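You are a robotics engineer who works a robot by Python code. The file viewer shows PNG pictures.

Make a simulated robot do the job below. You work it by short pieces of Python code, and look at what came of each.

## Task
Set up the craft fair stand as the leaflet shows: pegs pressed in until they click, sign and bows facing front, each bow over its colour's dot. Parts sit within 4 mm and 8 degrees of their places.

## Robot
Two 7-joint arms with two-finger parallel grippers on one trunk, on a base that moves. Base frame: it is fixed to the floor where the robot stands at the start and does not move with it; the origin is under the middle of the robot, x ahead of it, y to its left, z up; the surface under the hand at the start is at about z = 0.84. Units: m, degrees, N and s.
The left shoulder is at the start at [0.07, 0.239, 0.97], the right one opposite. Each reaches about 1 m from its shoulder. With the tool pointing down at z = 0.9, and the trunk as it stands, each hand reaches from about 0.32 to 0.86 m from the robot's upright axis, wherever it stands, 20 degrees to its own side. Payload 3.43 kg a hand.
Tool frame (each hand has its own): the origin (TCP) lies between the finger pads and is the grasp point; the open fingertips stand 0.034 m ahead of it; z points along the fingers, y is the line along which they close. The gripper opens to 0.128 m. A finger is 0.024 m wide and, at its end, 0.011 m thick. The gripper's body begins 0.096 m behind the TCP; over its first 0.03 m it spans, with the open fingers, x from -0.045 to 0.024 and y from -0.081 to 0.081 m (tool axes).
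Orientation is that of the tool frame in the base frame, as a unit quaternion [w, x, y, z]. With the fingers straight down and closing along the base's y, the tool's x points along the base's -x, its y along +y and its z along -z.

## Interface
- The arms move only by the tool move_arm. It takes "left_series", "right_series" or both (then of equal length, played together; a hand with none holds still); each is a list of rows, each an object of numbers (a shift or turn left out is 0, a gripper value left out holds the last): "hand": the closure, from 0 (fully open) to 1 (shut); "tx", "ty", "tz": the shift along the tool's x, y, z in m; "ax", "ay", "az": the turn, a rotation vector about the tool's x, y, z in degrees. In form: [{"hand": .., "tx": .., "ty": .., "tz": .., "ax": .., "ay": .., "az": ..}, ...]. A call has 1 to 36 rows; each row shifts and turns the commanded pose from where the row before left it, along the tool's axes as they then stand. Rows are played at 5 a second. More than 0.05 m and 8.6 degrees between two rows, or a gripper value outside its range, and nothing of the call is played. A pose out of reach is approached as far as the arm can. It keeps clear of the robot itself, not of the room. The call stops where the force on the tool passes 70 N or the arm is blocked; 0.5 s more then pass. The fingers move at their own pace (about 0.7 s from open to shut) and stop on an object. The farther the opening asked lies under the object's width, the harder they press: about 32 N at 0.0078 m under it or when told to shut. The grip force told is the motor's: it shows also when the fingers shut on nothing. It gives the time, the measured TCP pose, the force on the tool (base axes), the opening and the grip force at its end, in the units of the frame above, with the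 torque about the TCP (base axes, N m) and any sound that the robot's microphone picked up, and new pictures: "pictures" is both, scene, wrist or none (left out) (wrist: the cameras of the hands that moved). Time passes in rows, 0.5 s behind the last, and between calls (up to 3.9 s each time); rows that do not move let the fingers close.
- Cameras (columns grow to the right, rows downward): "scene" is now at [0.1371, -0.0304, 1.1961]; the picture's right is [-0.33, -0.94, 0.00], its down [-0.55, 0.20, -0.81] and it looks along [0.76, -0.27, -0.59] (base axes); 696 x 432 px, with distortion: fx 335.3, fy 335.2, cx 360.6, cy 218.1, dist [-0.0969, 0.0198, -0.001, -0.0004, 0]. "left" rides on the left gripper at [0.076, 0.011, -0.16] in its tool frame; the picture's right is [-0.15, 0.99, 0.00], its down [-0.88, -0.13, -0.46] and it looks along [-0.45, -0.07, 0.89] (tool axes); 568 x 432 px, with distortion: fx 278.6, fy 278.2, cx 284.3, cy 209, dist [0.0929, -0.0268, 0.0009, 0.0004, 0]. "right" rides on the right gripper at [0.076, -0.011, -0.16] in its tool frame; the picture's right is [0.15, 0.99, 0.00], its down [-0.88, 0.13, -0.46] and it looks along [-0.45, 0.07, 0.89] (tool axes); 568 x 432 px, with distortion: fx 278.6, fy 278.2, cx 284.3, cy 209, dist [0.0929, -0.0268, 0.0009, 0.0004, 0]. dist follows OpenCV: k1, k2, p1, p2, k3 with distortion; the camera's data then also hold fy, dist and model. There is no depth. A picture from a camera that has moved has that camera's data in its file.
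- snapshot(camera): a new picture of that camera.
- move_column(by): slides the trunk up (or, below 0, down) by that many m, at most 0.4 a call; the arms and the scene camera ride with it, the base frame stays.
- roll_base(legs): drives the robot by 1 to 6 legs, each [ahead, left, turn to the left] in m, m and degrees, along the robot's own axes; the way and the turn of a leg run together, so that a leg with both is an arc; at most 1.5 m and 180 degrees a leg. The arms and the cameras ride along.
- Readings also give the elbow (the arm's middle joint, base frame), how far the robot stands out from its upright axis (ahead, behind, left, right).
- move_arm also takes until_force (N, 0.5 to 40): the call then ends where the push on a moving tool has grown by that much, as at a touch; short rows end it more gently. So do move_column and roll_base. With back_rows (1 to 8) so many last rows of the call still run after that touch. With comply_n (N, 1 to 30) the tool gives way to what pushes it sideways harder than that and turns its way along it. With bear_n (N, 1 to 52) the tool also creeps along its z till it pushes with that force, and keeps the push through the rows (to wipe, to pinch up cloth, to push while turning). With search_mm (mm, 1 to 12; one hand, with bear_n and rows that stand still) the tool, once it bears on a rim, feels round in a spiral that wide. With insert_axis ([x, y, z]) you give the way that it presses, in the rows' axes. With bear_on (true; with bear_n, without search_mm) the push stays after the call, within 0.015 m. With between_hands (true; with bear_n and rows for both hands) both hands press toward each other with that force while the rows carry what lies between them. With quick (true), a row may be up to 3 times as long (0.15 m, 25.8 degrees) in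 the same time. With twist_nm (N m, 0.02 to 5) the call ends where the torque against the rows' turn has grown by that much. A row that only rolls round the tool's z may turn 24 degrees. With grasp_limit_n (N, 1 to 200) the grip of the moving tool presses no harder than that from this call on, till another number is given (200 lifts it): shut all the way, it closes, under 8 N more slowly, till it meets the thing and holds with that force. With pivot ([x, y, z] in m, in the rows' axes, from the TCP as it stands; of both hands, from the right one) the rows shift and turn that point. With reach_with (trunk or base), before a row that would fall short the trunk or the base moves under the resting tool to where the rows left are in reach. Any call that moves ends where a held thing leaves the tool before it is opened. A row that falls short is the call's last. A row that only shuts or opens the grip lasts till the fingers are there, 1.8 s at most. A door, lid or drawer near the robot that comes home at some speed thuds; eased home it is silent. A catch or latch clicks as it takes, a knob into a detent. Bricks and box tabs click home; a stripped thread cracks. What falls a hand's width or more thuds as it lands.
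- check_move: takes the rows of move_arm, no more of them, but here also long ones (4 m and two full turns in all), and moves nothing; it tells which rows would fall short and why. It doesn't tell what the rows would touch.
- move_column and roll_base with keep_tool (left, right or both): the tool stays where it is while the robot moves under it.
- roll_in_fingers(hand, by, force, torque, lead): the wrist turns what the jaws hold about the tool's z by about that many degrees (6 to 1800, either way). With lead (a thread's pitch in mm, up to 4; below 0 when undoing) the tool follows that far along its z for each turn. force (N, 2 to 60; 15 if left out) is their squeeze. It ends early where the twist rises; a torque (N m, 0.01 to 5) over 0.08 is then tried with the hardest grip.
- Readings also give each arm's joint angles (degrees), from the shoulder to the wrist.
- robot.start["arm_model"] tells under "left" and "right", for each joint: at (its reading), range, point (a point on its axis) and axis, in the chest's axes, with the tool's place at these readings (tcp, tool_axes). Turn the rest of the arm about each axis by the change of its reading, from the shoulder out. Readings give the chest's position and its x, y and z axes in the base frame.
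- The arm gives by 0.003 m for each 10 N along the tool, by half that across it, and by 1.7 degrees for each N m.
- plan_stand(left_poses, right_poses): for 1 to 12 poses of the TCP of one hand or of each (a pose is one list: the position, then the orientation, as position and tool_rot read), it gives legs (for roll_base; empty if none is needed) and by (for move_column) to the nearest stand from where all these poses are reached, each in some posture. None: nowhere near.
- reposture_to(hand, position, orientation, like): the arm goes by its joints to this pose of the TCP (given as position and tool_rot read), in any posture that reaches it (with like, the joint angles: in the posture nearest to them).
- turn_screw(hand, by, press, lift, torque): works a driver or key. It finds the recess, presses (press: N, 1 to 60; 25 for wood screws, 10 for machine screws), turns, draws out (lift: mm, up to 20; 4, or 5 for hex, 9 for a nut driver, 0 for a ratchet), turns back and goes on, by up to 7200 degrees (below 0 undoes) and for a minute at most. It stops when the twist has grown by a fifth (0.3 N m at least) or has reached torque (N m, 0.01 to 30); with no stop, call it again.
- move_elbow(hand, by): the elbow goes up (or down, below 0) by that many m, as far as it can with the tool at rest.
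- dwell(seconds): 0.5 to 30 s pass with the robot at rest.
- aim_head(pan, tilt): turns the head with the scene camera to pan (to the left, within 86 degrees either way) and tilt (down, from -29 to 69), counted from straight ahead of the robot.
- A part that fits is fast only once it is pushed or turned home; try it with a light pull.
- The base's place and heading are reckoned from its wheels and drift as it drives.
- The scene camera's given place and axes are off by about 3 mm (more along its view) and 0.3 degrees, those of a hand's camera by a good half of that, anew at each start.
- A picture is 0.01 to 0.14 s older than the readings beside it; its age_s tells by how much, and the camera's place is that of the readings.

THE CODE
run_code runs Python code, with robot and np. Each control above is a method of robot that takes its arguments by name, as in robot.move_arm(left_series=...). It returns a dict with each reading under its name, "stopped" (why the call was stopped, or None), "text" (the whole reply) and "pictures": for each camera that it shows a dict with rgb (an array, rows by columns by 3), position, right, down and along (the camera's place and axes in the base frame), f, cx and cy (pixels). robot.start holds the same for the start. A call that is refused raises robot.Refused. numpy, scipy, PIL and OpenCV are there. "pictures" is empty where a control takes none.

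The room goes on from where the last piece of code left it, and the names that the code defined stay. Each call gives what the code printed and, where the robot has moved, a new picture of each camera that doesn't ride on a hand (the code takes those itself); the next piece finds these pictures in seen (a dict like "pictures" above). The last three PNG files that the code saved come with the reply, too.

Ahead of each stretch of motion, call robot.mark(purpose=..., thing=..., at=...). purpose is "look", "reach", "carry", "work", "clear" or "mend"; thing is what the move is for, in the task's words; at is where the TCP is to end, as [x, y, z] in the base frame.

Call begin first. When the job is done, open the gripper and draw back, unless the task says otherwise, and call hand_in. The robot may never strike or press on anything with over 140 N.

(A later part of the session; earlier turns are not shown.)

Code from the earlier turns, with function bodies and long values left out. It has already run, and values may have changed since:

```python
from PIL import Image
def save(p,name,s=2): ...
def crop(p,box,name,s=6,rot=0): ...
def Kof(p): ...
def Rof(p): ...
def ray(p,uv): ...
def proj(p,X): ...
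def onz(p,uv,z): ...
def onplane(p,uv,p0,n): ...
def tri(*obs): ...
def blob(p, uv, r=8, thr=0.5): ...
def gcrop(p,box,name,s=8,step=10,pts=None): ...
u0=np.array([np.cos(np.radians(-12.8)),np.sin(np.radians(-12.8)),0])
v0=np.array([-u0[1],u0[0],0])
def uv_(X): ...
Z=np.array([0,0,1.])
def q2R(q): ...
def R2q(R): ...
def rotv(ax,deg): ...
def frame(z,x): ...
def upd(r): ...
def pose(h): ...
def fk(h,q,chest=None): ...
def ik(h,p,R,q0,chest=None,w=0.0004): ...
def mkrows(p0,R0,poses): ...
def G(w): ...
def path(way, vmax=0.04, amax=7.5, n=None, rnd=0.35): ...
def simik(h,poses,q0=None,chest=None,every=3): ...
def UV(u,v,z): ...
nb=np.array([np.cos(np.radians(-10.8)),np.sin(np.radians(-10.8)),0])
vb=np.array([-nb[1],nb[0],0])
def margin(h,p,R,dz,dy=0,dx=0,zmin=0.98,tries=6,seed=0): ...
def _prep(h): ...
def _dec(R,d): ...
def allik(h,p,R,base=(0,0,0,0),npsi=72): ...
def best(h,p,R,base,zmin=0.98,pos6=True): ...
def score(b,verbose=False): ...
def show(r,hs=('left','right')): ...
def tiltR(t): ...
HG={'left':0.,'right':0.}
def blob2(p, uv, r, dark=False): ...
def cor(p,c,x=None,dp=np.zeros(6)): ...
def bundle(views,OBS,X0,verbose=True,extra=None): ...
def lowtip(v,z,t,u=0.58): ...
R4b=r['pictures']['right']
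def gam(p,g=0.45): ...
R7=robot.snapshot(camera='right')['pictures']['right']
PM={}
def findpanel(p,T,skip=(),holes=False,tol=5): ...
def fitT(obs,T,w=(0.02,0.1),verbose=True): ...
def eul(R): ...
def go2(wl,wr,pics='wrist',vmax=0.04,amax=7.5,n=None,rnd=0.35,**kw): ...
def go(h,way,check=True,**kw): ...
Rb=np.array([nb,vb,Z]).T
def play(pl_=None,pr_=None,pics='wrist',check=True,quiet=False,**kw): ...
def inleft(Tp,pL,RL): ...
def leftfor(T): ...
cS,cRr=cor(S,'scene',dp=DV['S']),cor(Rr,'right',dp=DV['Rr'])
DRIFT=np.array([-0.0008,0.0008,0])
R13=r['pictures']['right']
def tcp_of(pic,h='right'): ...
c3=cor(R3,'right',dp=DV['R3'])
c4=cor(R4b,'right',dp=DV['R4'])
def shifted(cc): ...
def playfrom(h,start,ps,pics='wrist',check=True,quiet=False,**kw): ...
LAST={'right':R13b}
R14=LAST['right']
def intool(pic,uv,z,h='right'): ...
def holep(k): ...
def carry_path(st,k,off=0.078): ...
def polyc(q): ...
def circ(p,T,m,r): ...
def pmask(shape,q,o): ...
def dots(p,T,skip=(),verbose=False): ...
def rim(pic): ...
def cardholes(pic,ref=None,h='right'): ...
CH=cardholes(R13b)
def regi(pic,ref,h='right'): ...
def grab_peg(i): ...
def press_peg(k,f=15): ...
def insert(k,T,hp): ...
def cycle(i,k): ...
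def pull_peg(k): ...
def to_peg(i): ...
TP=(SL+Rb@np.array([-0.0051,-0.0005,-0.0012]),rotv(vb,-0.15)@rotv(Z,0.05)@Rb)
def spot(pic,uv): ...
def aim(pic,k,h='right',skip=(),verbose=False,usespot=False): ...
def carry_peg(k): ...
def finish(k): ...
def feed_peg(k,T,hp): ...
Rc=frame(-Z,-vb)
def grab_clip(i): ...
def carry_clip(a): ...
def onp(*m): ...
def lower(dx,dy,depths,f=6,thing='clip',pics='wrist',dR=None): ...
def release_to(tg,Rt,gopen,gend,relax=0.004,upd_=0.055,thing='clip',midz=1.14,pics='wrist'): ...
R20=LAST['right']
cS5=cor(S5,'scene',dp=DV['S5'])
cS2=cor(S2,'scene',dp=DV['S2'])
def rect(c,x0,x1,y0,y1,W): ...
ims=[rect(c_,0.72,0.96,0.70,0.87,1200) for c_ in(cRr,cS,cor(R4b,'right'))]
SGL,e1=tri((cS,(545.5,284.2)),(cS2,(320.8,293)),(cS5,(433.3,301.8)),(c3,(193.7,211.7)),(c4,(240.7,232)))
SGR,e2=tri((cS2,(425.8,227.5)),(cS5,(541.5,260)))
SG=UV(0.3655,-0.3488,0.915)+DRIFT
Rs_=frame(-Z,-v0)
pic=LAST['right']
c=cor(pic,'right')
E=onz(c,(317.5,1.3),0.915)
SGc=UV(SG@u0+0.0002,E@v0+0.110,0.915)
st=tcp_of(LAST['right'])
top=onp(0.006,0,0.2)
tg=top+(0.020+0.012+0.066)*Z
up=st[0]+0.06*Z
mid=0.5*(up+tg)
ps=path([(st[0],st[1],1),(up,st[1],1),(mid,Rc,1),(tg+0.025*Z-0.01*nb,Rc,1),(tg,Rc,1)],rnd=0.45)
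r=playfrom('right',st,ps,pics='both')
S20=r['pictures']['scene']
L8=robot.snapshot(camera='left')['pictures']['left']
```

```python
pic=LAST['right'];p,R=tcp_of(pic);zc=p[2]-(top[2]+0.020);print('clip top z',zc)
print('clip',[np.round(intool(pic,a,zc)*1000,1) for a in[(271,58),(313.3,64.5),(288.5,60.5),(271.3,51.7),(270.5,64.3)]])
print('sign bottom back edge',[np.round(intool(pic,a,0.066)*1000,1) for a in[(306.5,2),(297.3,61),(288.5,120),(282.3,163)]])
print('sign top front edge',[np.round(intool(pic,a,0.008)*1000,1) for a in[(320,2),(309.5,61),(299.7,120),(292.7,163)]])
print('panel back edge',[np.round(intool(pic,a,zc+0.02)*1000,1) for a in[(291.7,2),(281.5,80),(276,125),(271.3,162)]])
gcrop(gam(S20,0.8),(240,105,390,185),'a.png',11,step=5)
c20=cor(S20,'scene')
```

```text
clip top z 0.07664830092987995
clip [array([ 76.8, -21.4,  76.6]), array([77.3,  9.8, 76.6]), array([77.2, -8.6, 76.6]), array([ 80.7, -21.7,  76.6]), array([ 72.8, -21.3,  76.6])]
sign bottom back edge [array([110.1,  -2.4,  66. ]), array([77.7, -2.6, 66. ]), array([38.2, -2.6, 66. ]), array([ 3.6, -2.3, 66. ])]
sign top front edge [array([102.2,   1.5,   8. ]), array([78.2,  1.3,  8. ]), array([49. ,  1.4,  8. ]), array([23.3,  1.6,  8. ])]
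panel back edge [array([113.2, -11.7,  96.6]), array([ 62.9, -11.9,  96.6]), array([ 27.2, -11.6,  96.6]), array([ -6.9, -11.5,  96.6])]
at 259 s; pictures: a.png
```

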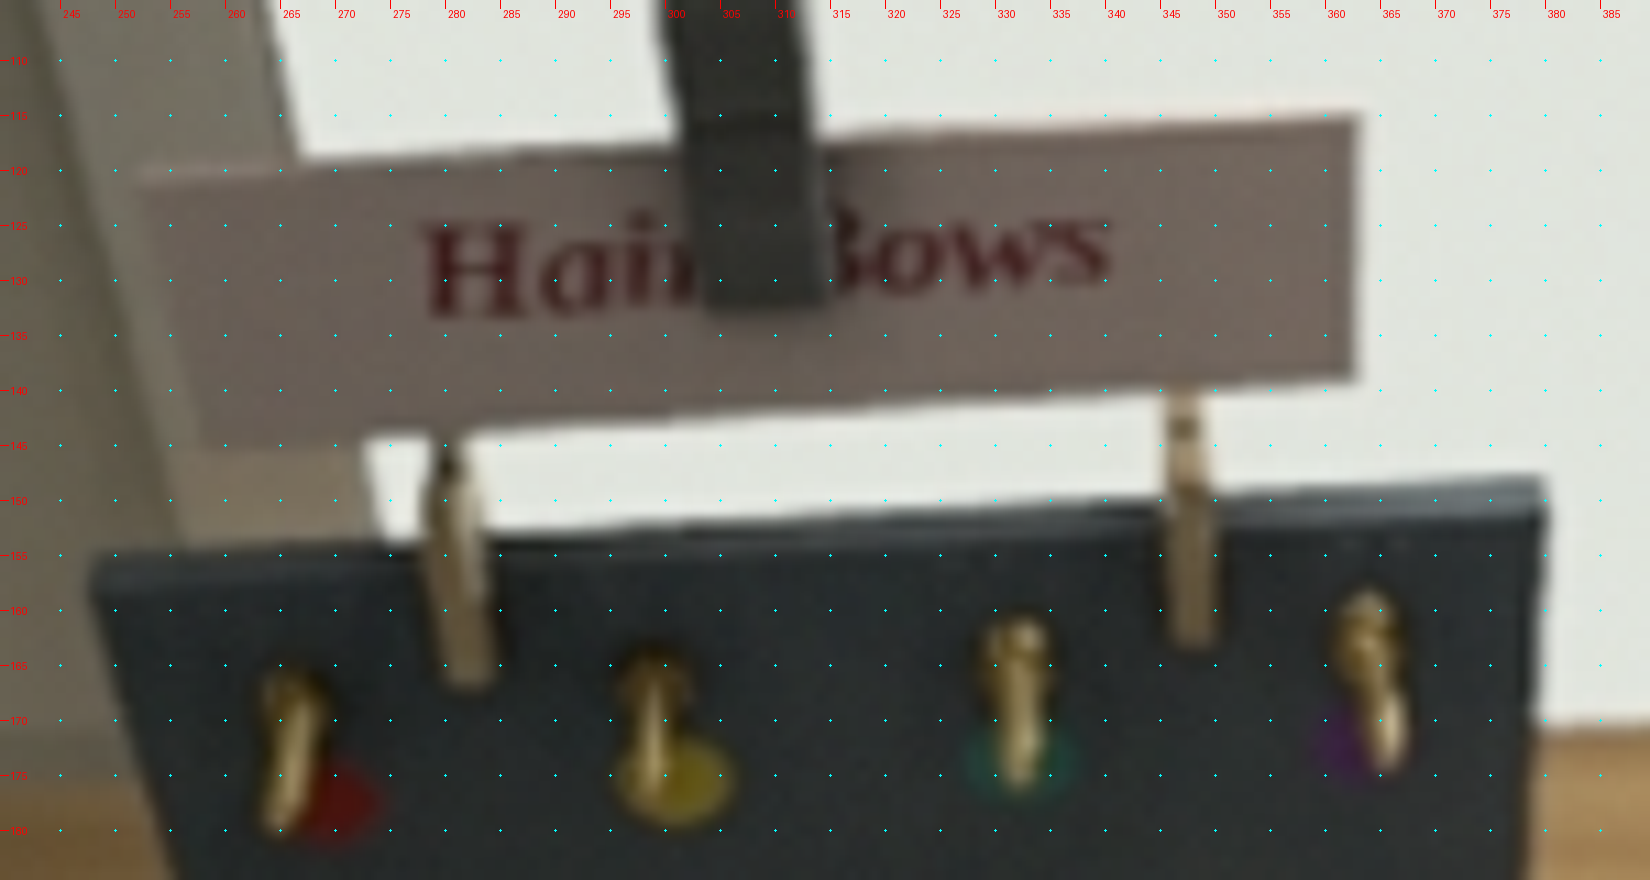

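```python
f=lambda a,d:Rb.T@(onplane(c20,a,TP[0]+d*nb,nb)-TP[0])
sg=[f(a,-0.001) for a in[(251.8,121.3),(257.7,145.3),(363.2,115.6),(362.9,139.4)]];pn=[f(a,0) for a in[(247.5,158.2),(380.2,151.2)]];cp=[f(a,-0.0095) for a in[(282,166),(347.8,162.5)]]
print(np.array(sg)*1000,np.array(pn)*1000,np.array(cp)*1000)
off=np.mean([x[1] for x in sg])-0.5*(np.mean([x[1] for x in pn])+np.mean([x[1] for x in cp]));print('sign left of centre',off)
dx=0.5*(off+0.0037)
r=lower(dx,-0.0050,[0.002,0.004,0.007,0.010,0.013,0.016,0.019,0.022,0.025,0.027,0.029],f=5,thing='sign',pics='both')
S21=r['pictures']['scene'];gcrop(gam(S21,0.8),(240,105,390,185),'a.png',10,step=5)
L8=robot.snapshot(camera='left')['pictures']['left'];gcrop(gam(L8,0.7),(215,20,325,140),'c.png',9)
```

```text
[[  -1.      113.5072  291.0646]
 [  -1.      114.2001  233.8027]
 [  -1.     -105.1688  290.1014]
 [  -1.     -105.0245  233.4106]] [[  -0.      143.211   201.6275]
 [   0.     -143.3506  199.5145]] [[ -9.5     71.7314 181.9848]
 [ -9.5    -71.4035 180.7763]]
sign left of centre 0.004331428010282721
t 261.6 stopped None chest [-0.0234, 0.2782, 1.3027]
right [0.6926, 0.1812, 1.1294] [0.0, -0.637, 0.771, -0.001] F [-0.3, 0.8, 0.1] M [0.05, -0.04, 0.01] w 0.0026 32.1 q [92.6, 5.4, -83.0, 59.0, 88.3, -97.3, -33.5] el [0.4306, -0.0376, 1.3268]
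  >> right joints allow a turn about the tool's z of: [200.0, -130.0]
  cam-tcp err mm [-0.5 -1.9  0.8] deg [0.04 0.09 0.04] reading-cam [ 0.9  0.7 -0.6]
  went down [-3.6  6.8 28.2]
at 262 s; pictures: scene, a.png, c.png
```

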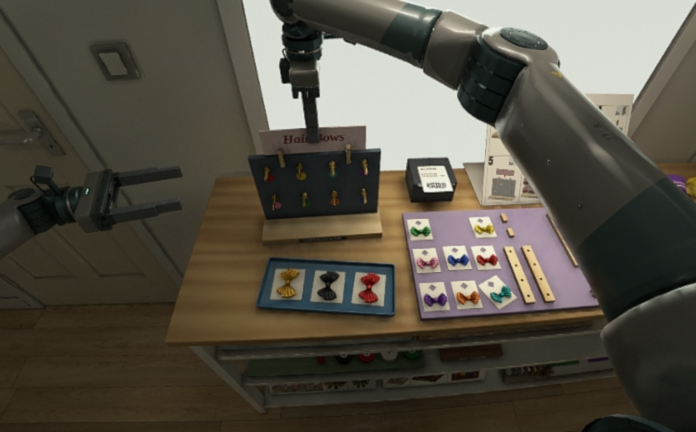

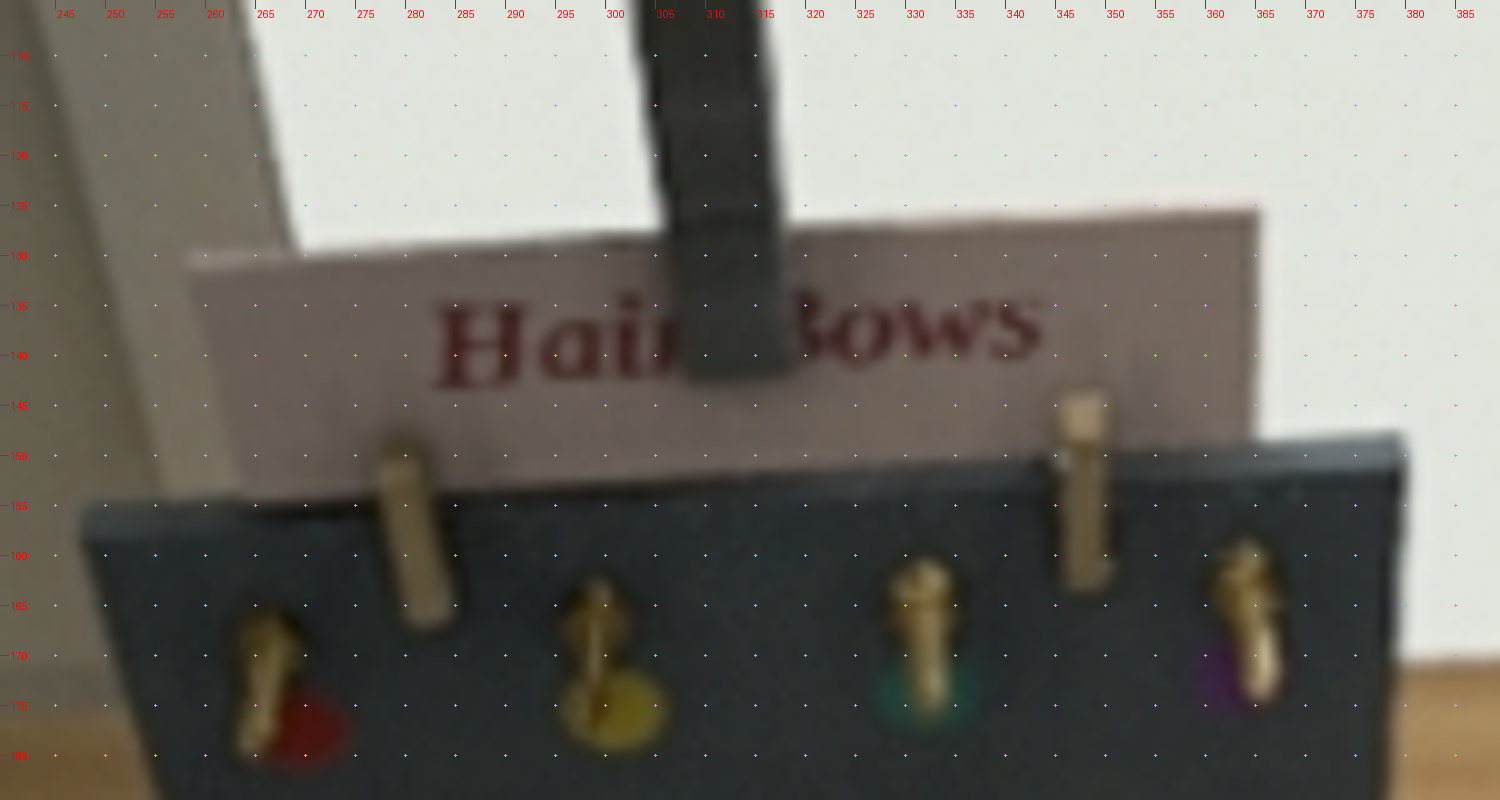

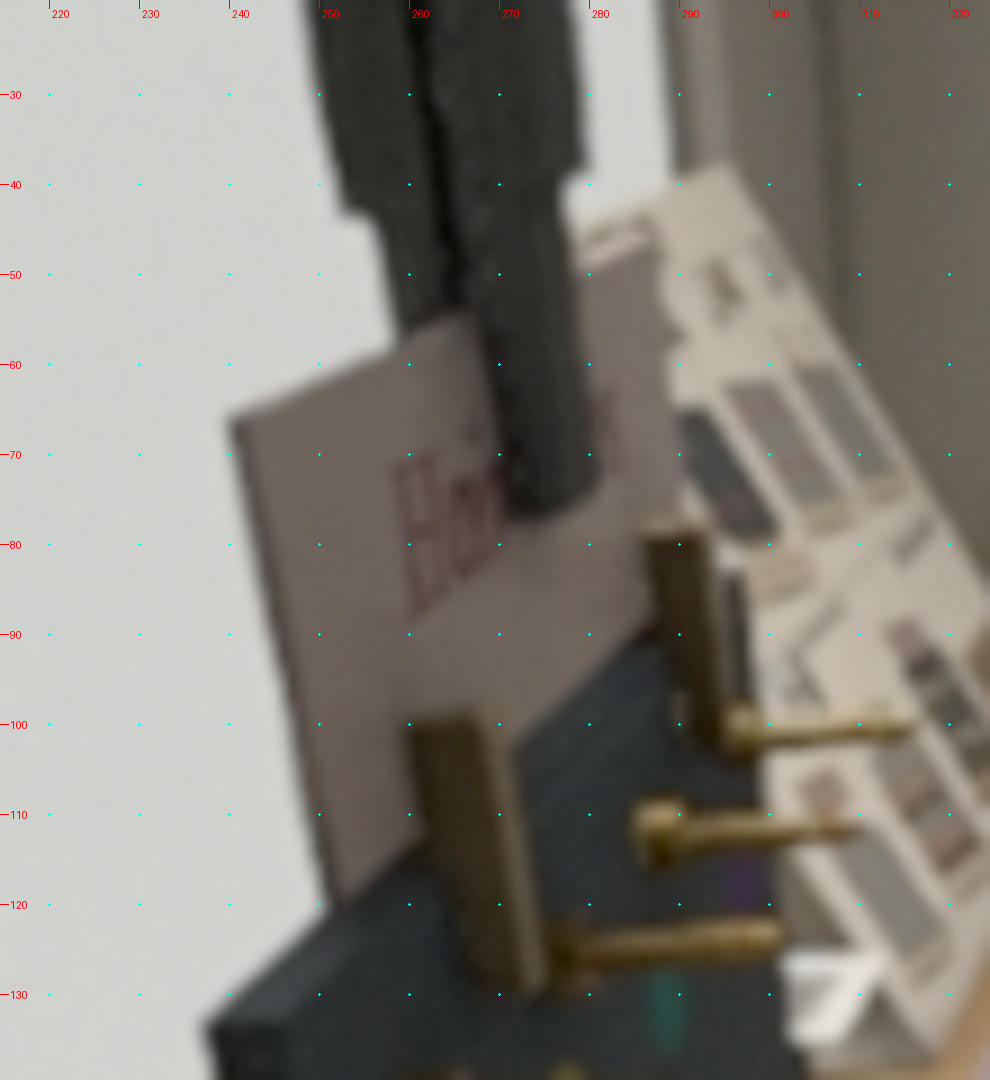

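```python
import inspect
S22=robot.snapshot(camera="scene")
L22=robot.snapshot(camera="left")
R22=robot.snapshot(camera="right")
print(S22.keys())
print(pose('right'))
```

```text
dict_keys(['stopped', 'text', 'taken', 'pictures'])
(array([0.6926, 0.1812, 1.1294]), array([[-0.1886, -0.982 ,  0.0013],
       [-0.982 ,  0.1886, -0.0015],
       [ 0.0013, -0.0015, -1.    ]]))
at 262 s; pictures: none, as the robot has not moved
```

```python
sp=S22['pictures']['scene']
gcrop(sp,(230,100,400,200),'a.png',s=7,step=10)
save(R22['pictures']['right'],'b.png')
save(L22['pictures']['left'],'c.png')
```

```text
at 262 s; pictures: a.png, b.png, c.png
```

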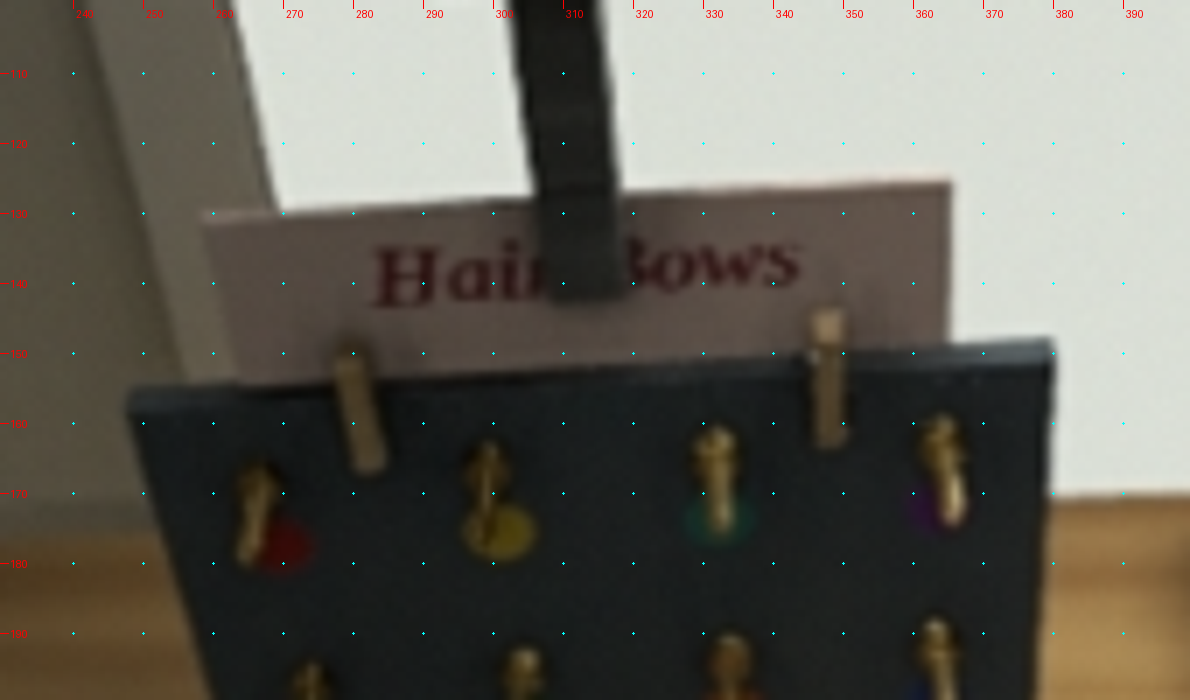

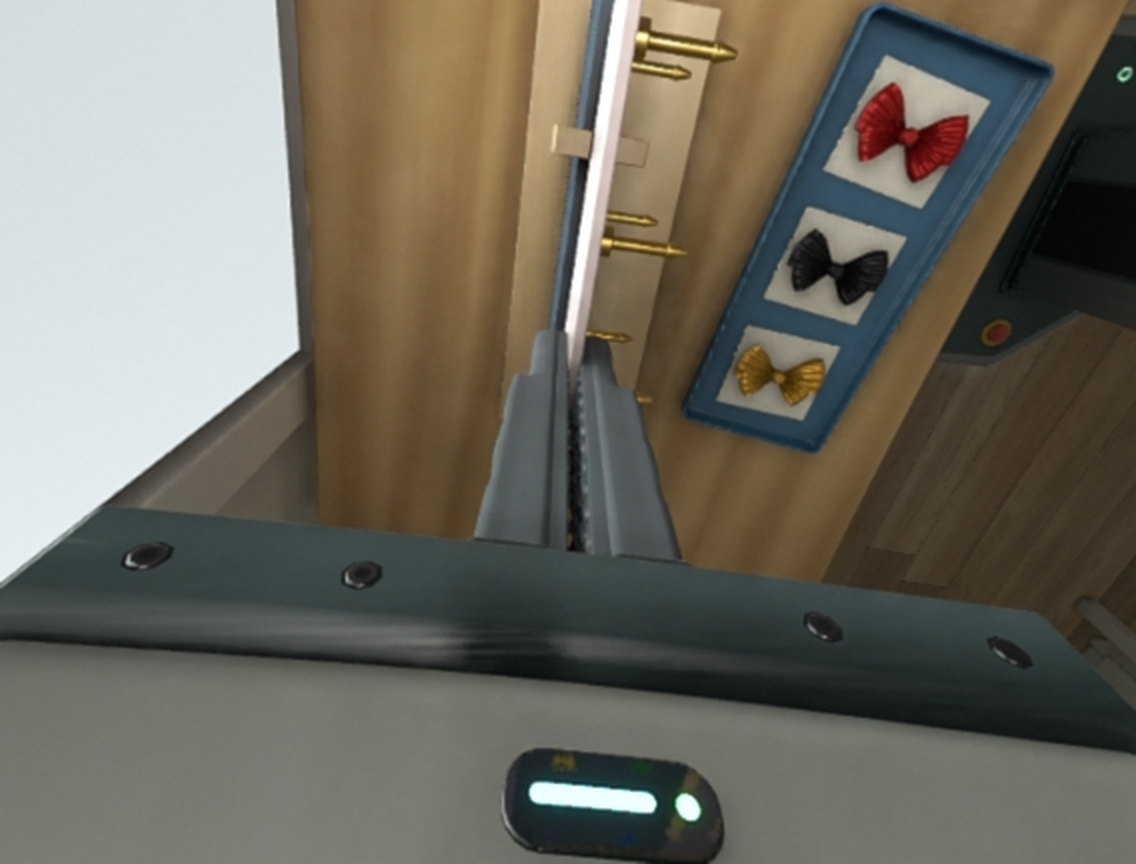

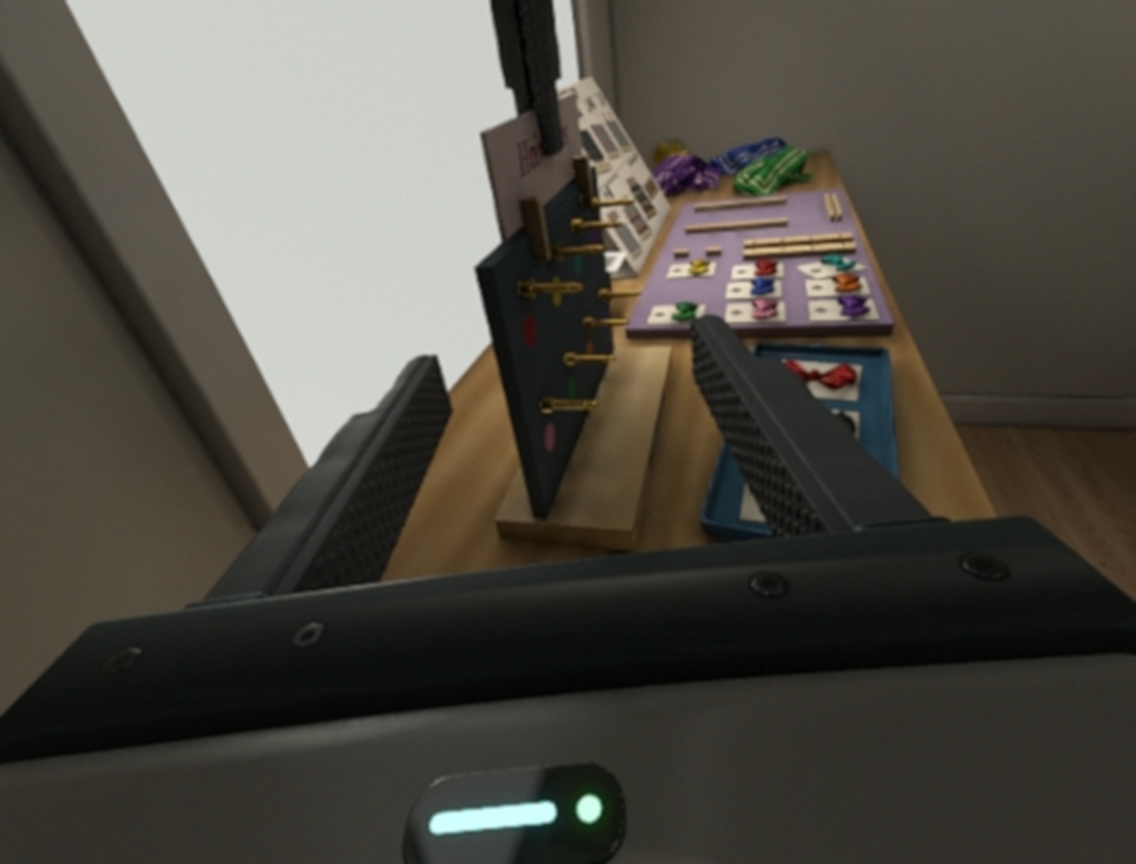

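```python
from scipy.ndimage import map_coordinates
ims=[robot.snapshot(camera="scene")['pictures']['scene'] for i in range(4)]
A=np.mean([p['rgb'].astype(float) for p in ims],0)
c=cor(ims[0],'scene')
def edge_row(A,y,x0,w=4):
    xs=np.arange(int(round(x0))-w,int(round(x0))+w+1);seg=A[y,xs]
    l=seg[:2].mean(0);r=seg[-2:].mean(0);d=r-l
    al=((seg-l)@d)/(d@d)
    return xs[-1]+0.5-al.sum()
def model(uv,d=0): return TP[1].T@(onplane(c,uv,onp(d,0,0),TP[1][:,0])-TP[0])
for nm,rows,x0f,d in [('signL',range(134,152,2),lambda y:258.3+(y-131)*(5.0/23),0.004),('signR',range(128,146,2),lambda y:365.4-(y-125.6)*0.02,0.004),('panL',range(162,200,4),lambda y:247.5+(y-158.2)*0.27,0.0),('panR',range(154,168,2),lambda y:380.2-(y-151.2)*0.05,0.0)]:
    v=np.array([model((edge_row(A,y,x0f(y)),y),d) for y in rows]);print(nm,np.round(v[:,1]*1000,1),np.round(v[[0,-1],2]*1000,1))
def edge_col(A,x,y0,w=4): return edge_row(A.transpose(1,0,2),x,y0,w)
for nm,cols,y0f,d in [('signT',[275,285,295,325,335,345,355,360],lambda x:130.5-(x-258)*0.048,0.006)]:
    v=np.array([model((x,edge_col(A,x,y0f(x))),d) for x in cols]);print(nm,np.round(v[:,1]*1000,1),np.round(v[:,2]*1000,1))
for k in ['red','yellow','teal','purple']:
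    print(k, proj(c,onp(*PM['d'+k])))
print(PM)
```

```text
signL [108.  107.1 107.4 107.9 107.4 107.5 107.2 107.6 107.1] [258.3 218. ]
signR [-110.7 -110.5 -110.6 -110.8 -110.8 -110.8 -110.9 -110.7 -110.6] [258.3 218.2]
panL [143.8 144.  144.1 144.  143.5 143.6 143.6 143.7 143.6 144. ] [191.8  81.6]
panR [-143.7 -143.5 -143.8 -143.3 -143.2 -143.4 -143.7] [192.3 158.3]
signT [ 73.4  53.1  32.9 -27.8 -48.2 -68.6 -89.  -99.3] [265.1 265.2 265.4 264.9 264.3 263.6 263.8 263.6]
red [[269.2851 178.1714]]
yellow [[300.961  176.1518]]
teal [[332.5441 174.2098]]
purple [[363.8746 172.3546]]
{'hred': array([0.   , 0.108, 0.172]), 'dred': array([0.   , 0.108, 0.142]), 'hyellow': array([0.   , 0.036, 0.172]), 'dyellow': array([0.   , 0.036, 0.142]), 'hteal': array([ 0.   , -0.036,  0.172]), 'dteal': array([ 0.   , -0.036,  0.142]), 'hpurple': array([ 0.   , -0.108,  0.172]), 'dpurple': array([ 0.   , -0.108,  0.142]), 'hpink': array([0.   , 0.108, 0.082]), 'dpink': array([0.   , 0.108, 0.052]), 'hgreen': array([0.   , 0.036, 0.082]), 'dgreen': array([0.   , 0.036, 0.052]), 'horange': array([ 0.   , -0.036,  0.082]), 'dorange': array([ 0.   , -0.036,  0.052]), 'hblue': array([ 0.   , -0.108,  0.082]), 'dblue': array([ 0.   , -0.108,  0.052])}
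at 262 s; pictures: none, as the robot has not moved
```

```python
p,R=pose('right')
robot.mark(purpose='work',thing='sign',at=(p+0.0017*vb-0.004*Z).tolist())
rows=[dict(tx=-0.0008,tz=0.0005),dict(tx=-0.0007,tz=0.001)]+[dict(tz=0.0015)]*5
r=upd(robot.move_arm(right_series=rows,until_force=6,pictures='wrist'));show(r)
print(r['text'][:900])
LAST['right']=r['pictures']['right']
print(R.T@(pose('right')[0]-p)*1000)
```

```text
t 263.1 stopped stopped in row 5 (right hand): the force on the tool changed by as much as was asked; the commanded pose now lies on the row's line, as far along as the tool got chest [-0.0235, 0.278, 1.3026]
left [0.6598, 0.4945, 1.0663] [0.46, 0.543, -0.503, 0.49] F [0.9, -0.2, 0.1] M [0.01, 0.02, 0.02] w 0.0899 0.1 q [54.8, 59.5, -67.7, 76.3, -14.7, 62.4, -100.9] el [0.3246, 0.8224, 1.172]
right [0.6933, 0.1817, 1.1301] [0.0, -0.637, 0.771, 0.001] F [-0.3, -0.9, 0.6] M [0.06, 0.04, -0.01] w 0.0026 31.7 q [92.5, 5.0, -82.8, 58.3, 88.2, -97.3, -33.8] el [0.429, -0.0334, 1.3273]
  >> right joints allow a turn about the tool's z of: [210.0, -130.0]
  >> stopped in row 5 (right hand): the force on the tool changed by as much as was asked; the commanded pose now lies on the row's line, as far along as the tool got
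time: 263.1
left_position: [0.6598, 0.4945, 1.0663]
left_tool_rot: [0.46, 0.543, -0.503, 0.49]
left_contact_force: [0.9, -0.2, 0.1]
left_moment: [0.01, 0.02, 0.02]
left_width: 0.0899
left_finger_force: 0.1
left_joint angles: [54.8, 59.5, -67.7, 76.3, -14.7, 62.4, -100.9]
left_elbow: [0.3246, 0.8224, 1.172]
right_position: [0.6933, 0.1817, 1.1301]
right_tool_rot: [0.0, -0.637, 0.771, 0.001]
right_contact_force: [-0.3, -0.9, 0.6]
right_moment: [0.06, 0.04, -0.01]
right_width: 0.0026
right_finger_force: 31.7
right_joint angles: [92.5, 5.0, -82.8, 58.3, 88.2, -97.3, -33.8]
right_elbow: [0.429, -0.0334, 1.3273]
right joints allow a turn about the tool's z of: [210.0, -130.0]
trunk travel left (down, up): [-0.783, 0.157]
robot x, y, heading: [-0.0279, 0.2765, -7.8]
stands out: [0.797, 0.299, 0.672, 0.321]
chest position: [-0.0235, 0.278, 1.3026]
chest axes: [[0.9906, -0.1369, -0.0046], [0.1369
[-0.6222 -0.5942 -0.6999]
at 263 s; pictures: scene
```

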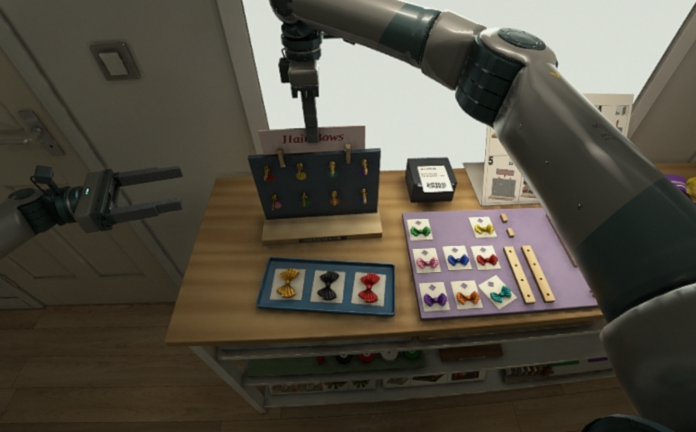

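```python
def signmeas():
    global c
    ims=[robot.snapshot(camera="scene")['pictures']['scene'] for i in range(4)]
    A=np.mean([p['rgb'].astype(float) for p in ims],0)
    c=cor(ims[0],'scene')
    for nm,rows,x0f,d in [('signL',range(136,152,2),lambda y:258.3+(y-131)*(5.0/23),0.004),('signR',range(130,146,2),lambda y:365.4-(y-125.6)*0.02,0.004),('panL',range(162,200,4),lambda y:247.5+(y-158.2)*0.27,0.0),('panR',range(154,168,2),lambda y:380.2-(y-151.2)*0.05,0.0)]:
        v=np.array([model((edge_row(A,y,x0f(y)),y),d) for y in rows]);print(nm,np.round(v[:,1]*1000,1),np.round(v[[0,-1],2]*1000,1))
    for nm,cols,y0f,d in [('signT',[275,285,295,325,335,345,355,360],lambda x:130.5-(x-258)*0.048,0.006),('panT',[368,371,374,377],lambda x:148.7,0.012)]:
        v=np.array([model((x,edge_col(A,x,y0f(x),3)),d) for x in cols]);print(nm,np.round(v[:,1]*1000,1),np.round(v[:,2]*1000,1))
    return A
A=signmeas()
print(tcp_of(LAST['right'])[0],tcp_of(R22['pictures']['right'])[0])
gcrop(A.astype(np.uint8),(230,100,400,200),'a.png',s=7,step=10)
L23=robot.snapshot(camera="left")['pictures']['left']
gcrop(L23,(215,20,330,160),'b.png',s=8,step=10)
```

```text
signL [108.5 108.9 108.9 108.3 109.4 108.5 108.4 108.4] [253.5 218.1]
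signR [-109.2 -109.2 -109.3 -109.3 -109.2 -109.2 -109.3 -109.4] [253.4 218.2]
panL [143.5 143.7 143.8 143.9 143.3 143.4 143.5 143.5 143.8 143.9] [191.8  81.6]
panR [-143.5 -143.8 -143.3 -143.2 -143.4 -143.6 -143.8] [192.2 158.2]
signT [ 73.   52.8  32.5 -28.1 -48.4 -68.8 -89.3 -99.5] [266.  265.9 266.6 264.9 264.8 264.2 264.1 263.9]
panT [-117.9 -124.6 -131.2 -137.9] [199.6 199.4 199.  198.6]
[0.6937 0.1826 1.1306] [0.6917 0.1805 1.13  ]
at 263 s; pictures: a.png, b.png
```

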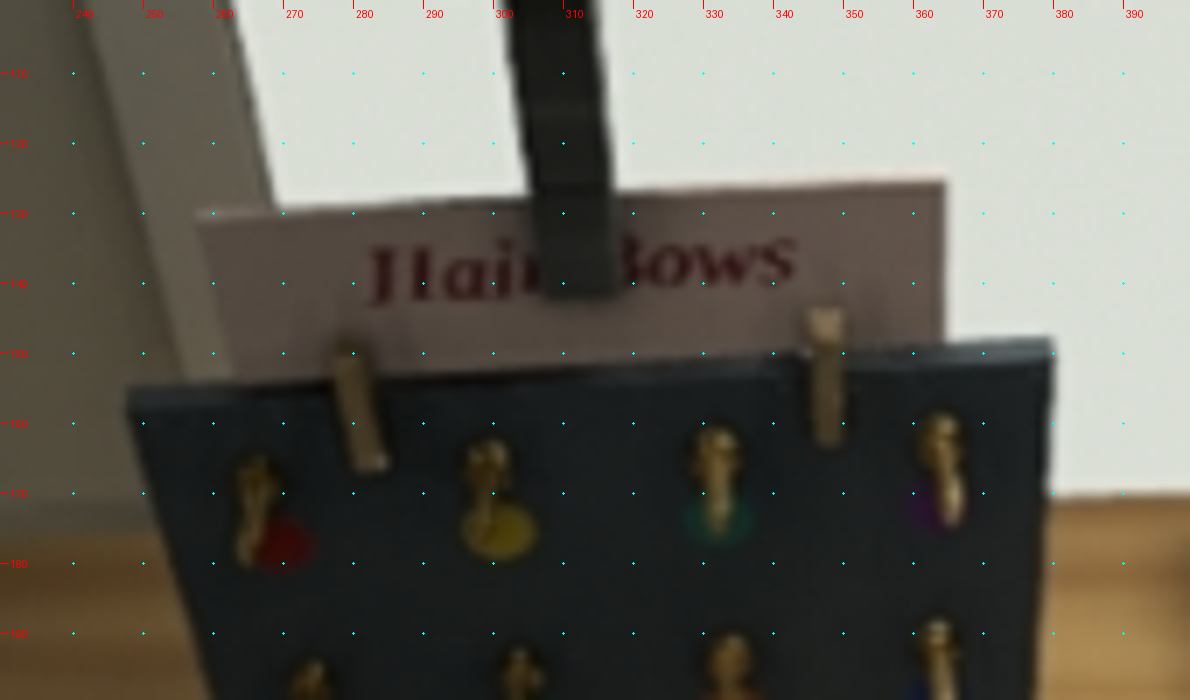

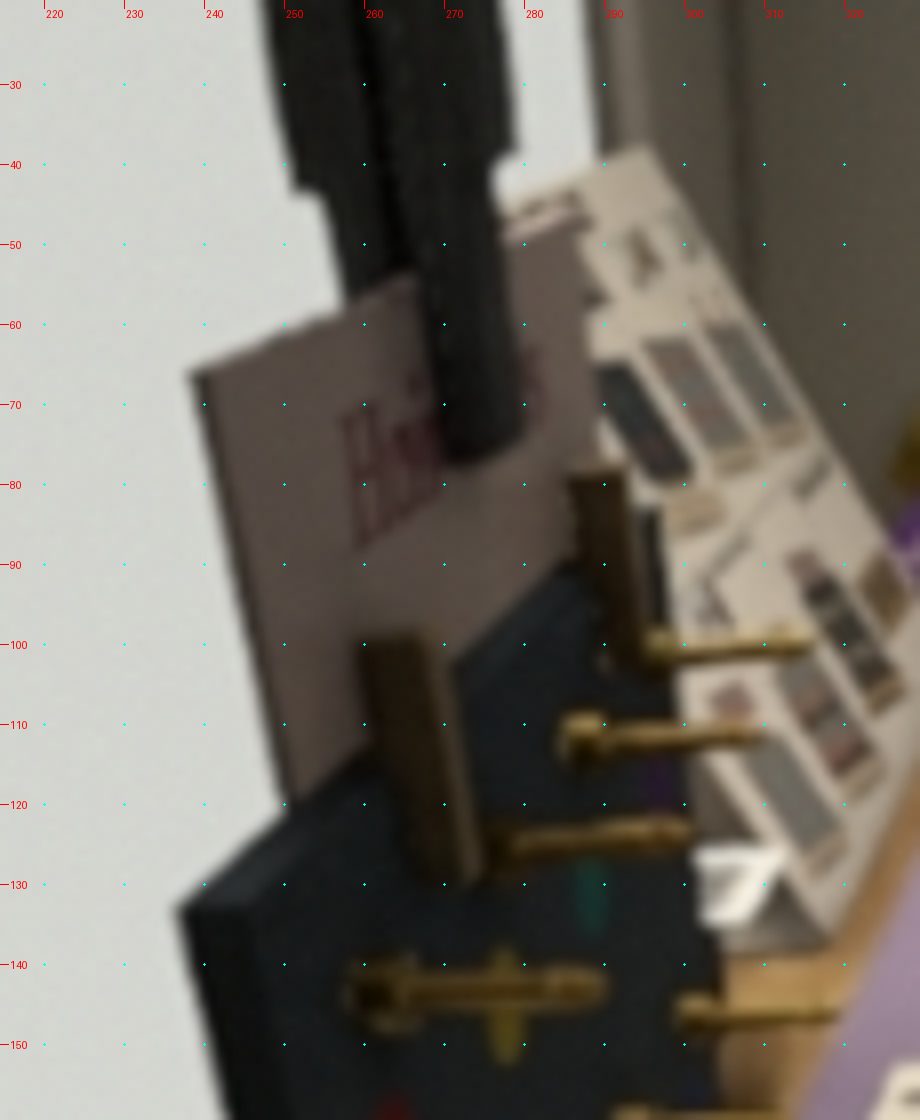

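```python
p,R=pose('right')
robot.mark(purpose='work',thing='sign',at=(p-0.003*Z).tolist())
r=upd(robot.move_arm(right_series=[dict(tz=0.001)]*2+[dict()]*4,bear_n=10,pictures='wrist'));show(r)
LAST['right']=r['pictures']['right']
print(R.T@(pose('right')[0]-p)*1000,tcp_of(LAST['right'])[0])
print([l for l in r['text'].split('\n') if 'sound' in l or 'bear' in l or 'push' in l])
A=signmeas()
L23=robot.snapshot(camera="left")['pictures']['left']
gcrop(L23,(215,20,330,160),'b.png',s=8,step=10)
```

```text
t 264.4 stopped None chest [-0.026, 0.2766, 1.3025]
left [0.6592, 0.4947, 1.0667] [0.46, 0.543, -0.503, 0.49] F [0.4, -0.8, 0.7] M [-0.02, 0.0, -0.03] w 0.0899 0.0 q [54.8, 59.4, -67.7, 76.2, -14.7, 62.5, -100.9] el [0.3255, 0.8238, 1.1673]
right [0.6935, 0.1826, 1.1293] [0.002, -0.638, 0.77, 0.0] F [0.6, 1.6, 8.8] M [0.0, -0.02, 0.05] w 0.0026 32.1 q [92.4, 5.2, -82.8, 58.6, 88.0, -97.2, -33.7] el [0.4333, -0.0374, 1.3264]
  >> right joints allow a turn about the tool's z of: [210.0, -130.0]
[-0.9205 -0.0279  0.8011] [0.6919 0.1803 1.1299]
[]
signL [107.9 108.3 108.4 108.7 108.9 108.8 108.9 107.1] [253.5 218. ]
signR [-109.3 -109.3 -109.4 -109.4 -109.5 -109.4 -109.3 -109.4] [253.5 218.2]
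panL [143.7 143.7 143.6 144.1 143.5 143.4 143.4 143.7 143.9 143.6] [191.8  81.4]
panR [-143.7 -143.7 -143.4 -143.3 -143.5 -143.7 -143.9] [192.2 158.1]
signT [ 73.4  53.1  32.9 -28.  -48.3 -68.8 -89.3 -99.6] [265.2 265.4 265.3 264.5 263.8 263.3 263.2 263.2]
panT [-118.  -124.7 -131.4 -138.1] [199.3 199.1 198.9 198.6]
at 264 s; pictures: scene, b.png
```

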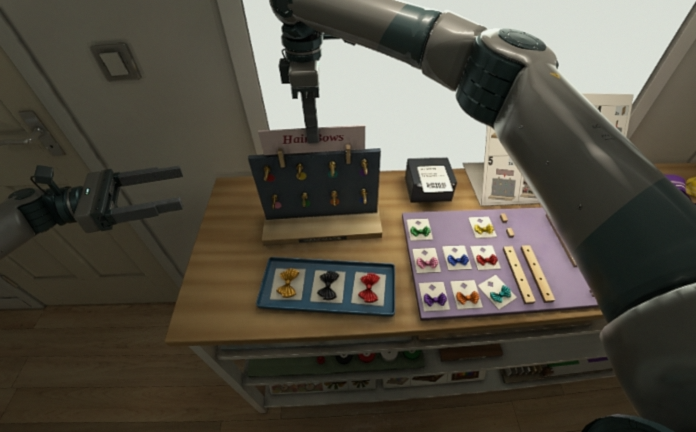

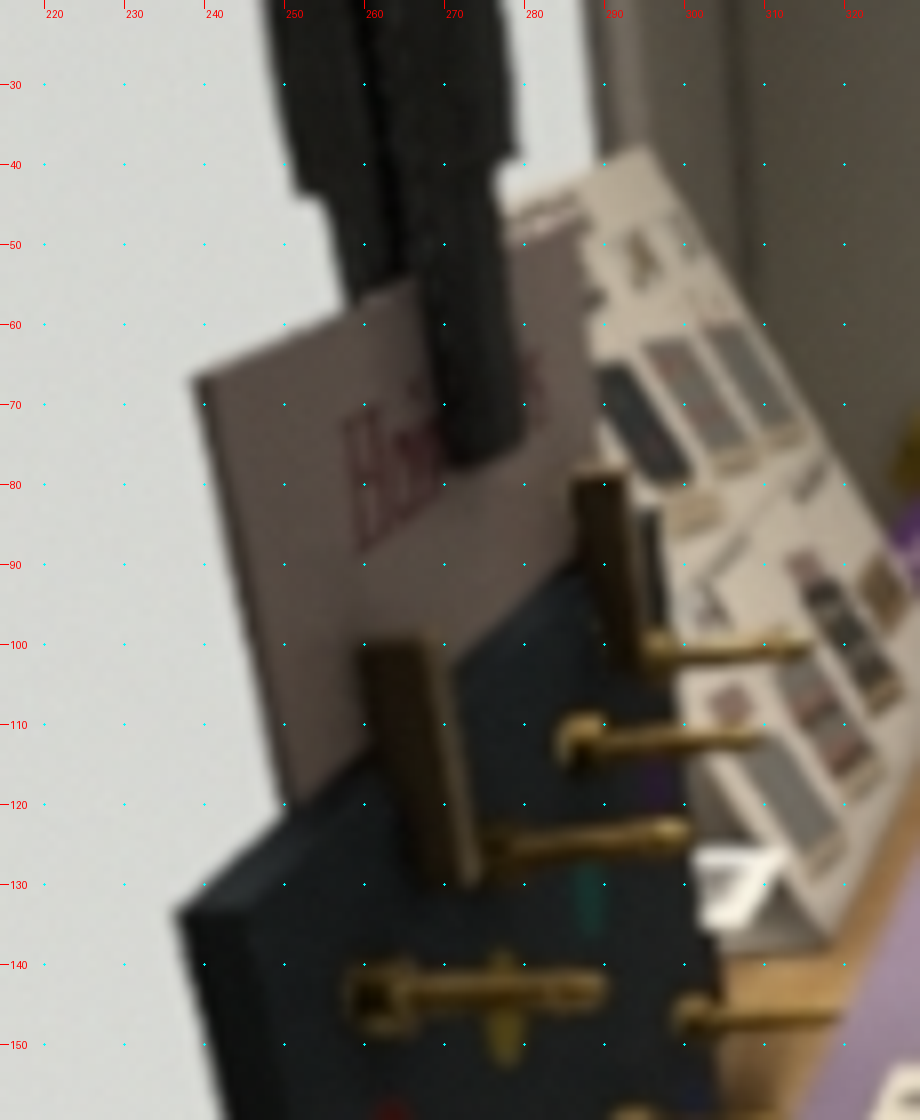

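```python
for nm in ['R13','R14','R15','R16','R17','R18','RG','R20','R12','R11']:
    q=globals()[nm];cq=cor(q,'right');print(nm,np.round(uv_(cq['position']),3),{k:np.round(proj(cq,CH[k])[0]).tolist() for k in ['green','yellow','red','blue']})
save(R14,'a.png');save(R20,'b.png')
gcrop(L23,(310,115,450,175),'c.png',s=8)
```

```text
R13 [ 0.563 -0.112  1.12 ] {'green': [1.0, -50.0], 'yellow': [247.0, 4.0], 'red': [216.0, 129.0], 'blue': [134.0, 111.0]}
R14 [ 0.563 -0.11   1.07 ] {'green': [-70.0, -75.0], 'yellow': [241.0, -11.0], 'red': [205.0, 143.0], 'blue': [104.0, 123.0]}
R15 [0.391 0.298 1.019] {'green': [505.0, 295.0], 'yellow': [692.0, 324.0], 'red': [771.0, 413.0], 'blue': [717.0, 417.0]}
R16 [0.422 0.297 1.02 ] {'green': [527.0, 321.0], 'yellow': [725.0, 349.0], 'red': [711.0, 405.0], 'blue': [747.0, 456.0]}
R17 [0.429 0.299 1.021] {'green': [536.0, 329.0], 'yellow': [736.0, 356.0], 'red': [664.0, 387.0], 'blue': [748.0, 462.0]}
R18 [0.429 0.298 1.02 ] {'green': [536.0, 329.0], 'yellow': [736.0, 357.0], 'red': [660.0, 386.0], 'blue': [747.0, 462.0]}
RG [ 0.625 -0.132  1.074] {'green': [-65.0, 47.0], 'yellow': [206.0, 97.0], 'red': [179.0, 209.0], 'blue': [90.0, 194.0]}
R20 [ 0.671 -0.134  1.103] {'green': [-8.0, 115.0], 'yellow': [208.0, 149.0], 'red': [186.0, 235.0], 'blue': [112.0, 224.0]}
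R12 [0.49  0.025 1.143] {'green': [321.0, 273.0], 'yellow': [420.0, 474.0], 'red': [298.0, 513.0], 'blue': [267.0, 396.0]}
R11 [0.49  0.026 1.143] {'green': [321.0, 273.0], 'yellow': [421.0, 475.0], 'red': [299.0, 514.0], 'blue': [268.0, 397.0]}
at 264 s; pictures: a.png, b.png, c.png
```

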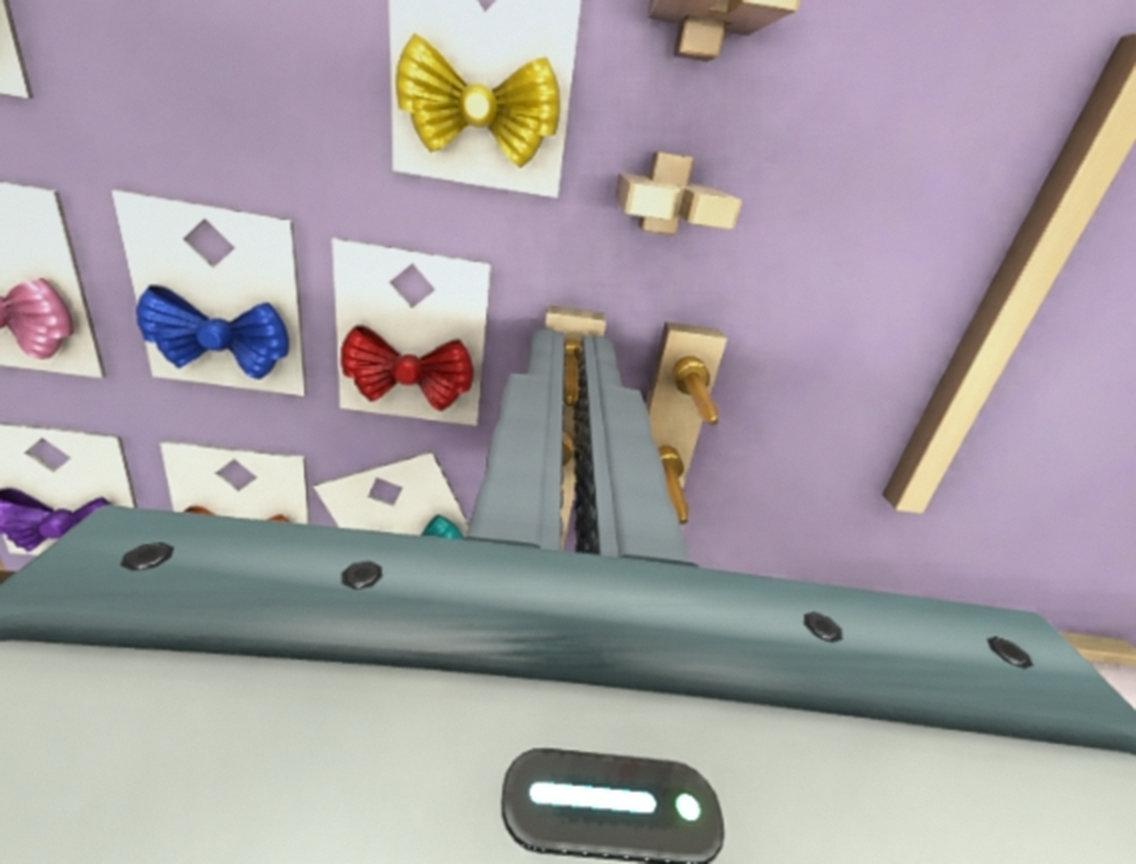

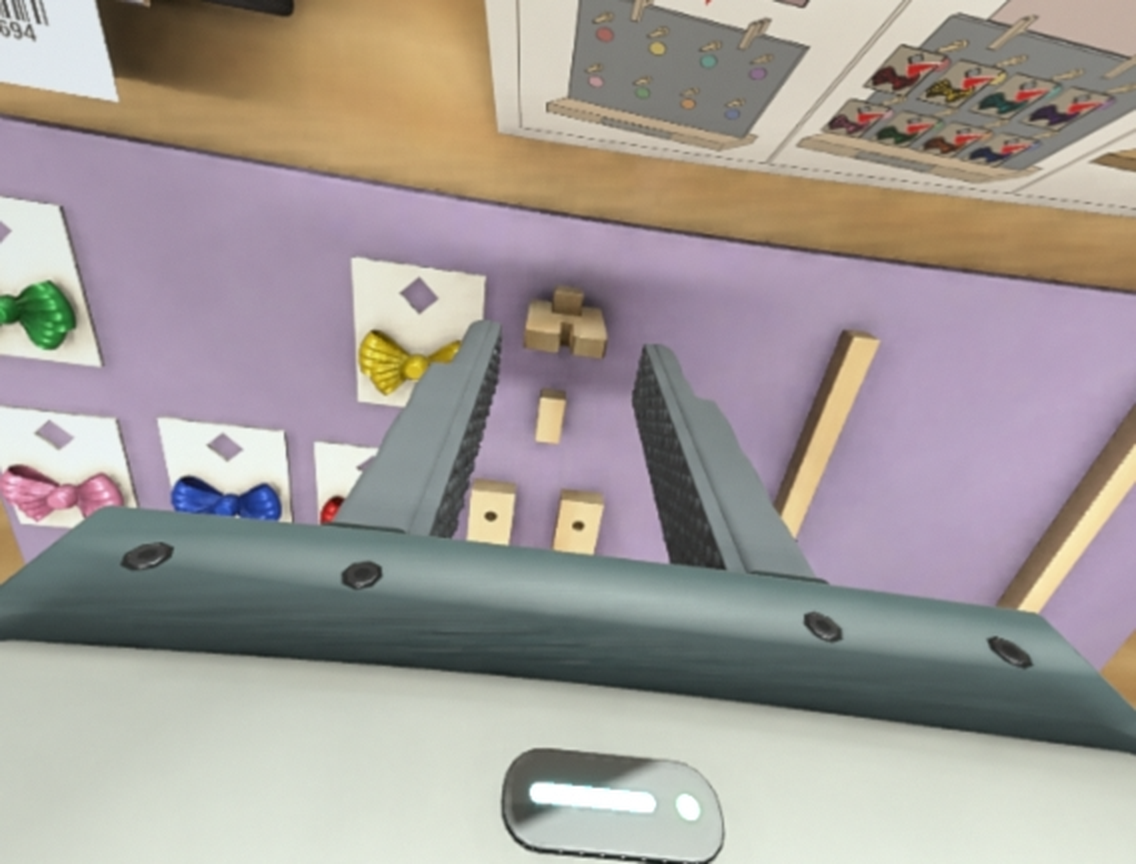

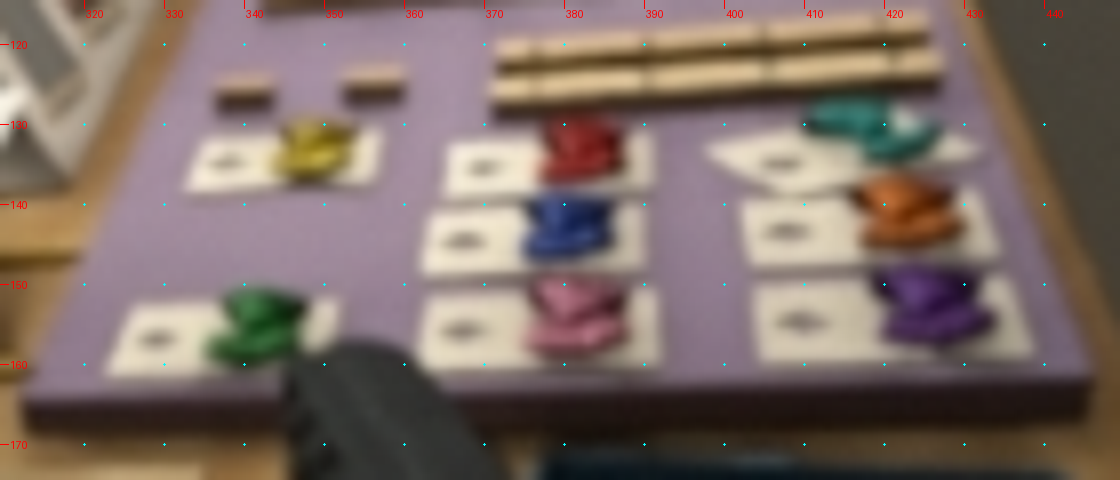

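```python
gcrop(R14,(50,85,255,220),'a.png',s=6)
gcrop(R13,(90,90,260,200),'b.png',s=7)
gcrop(R20,(165,120,255,210),'c.png',s=10)
```

```text
at 264 s; pictures: a.png, b.png, c.png
```

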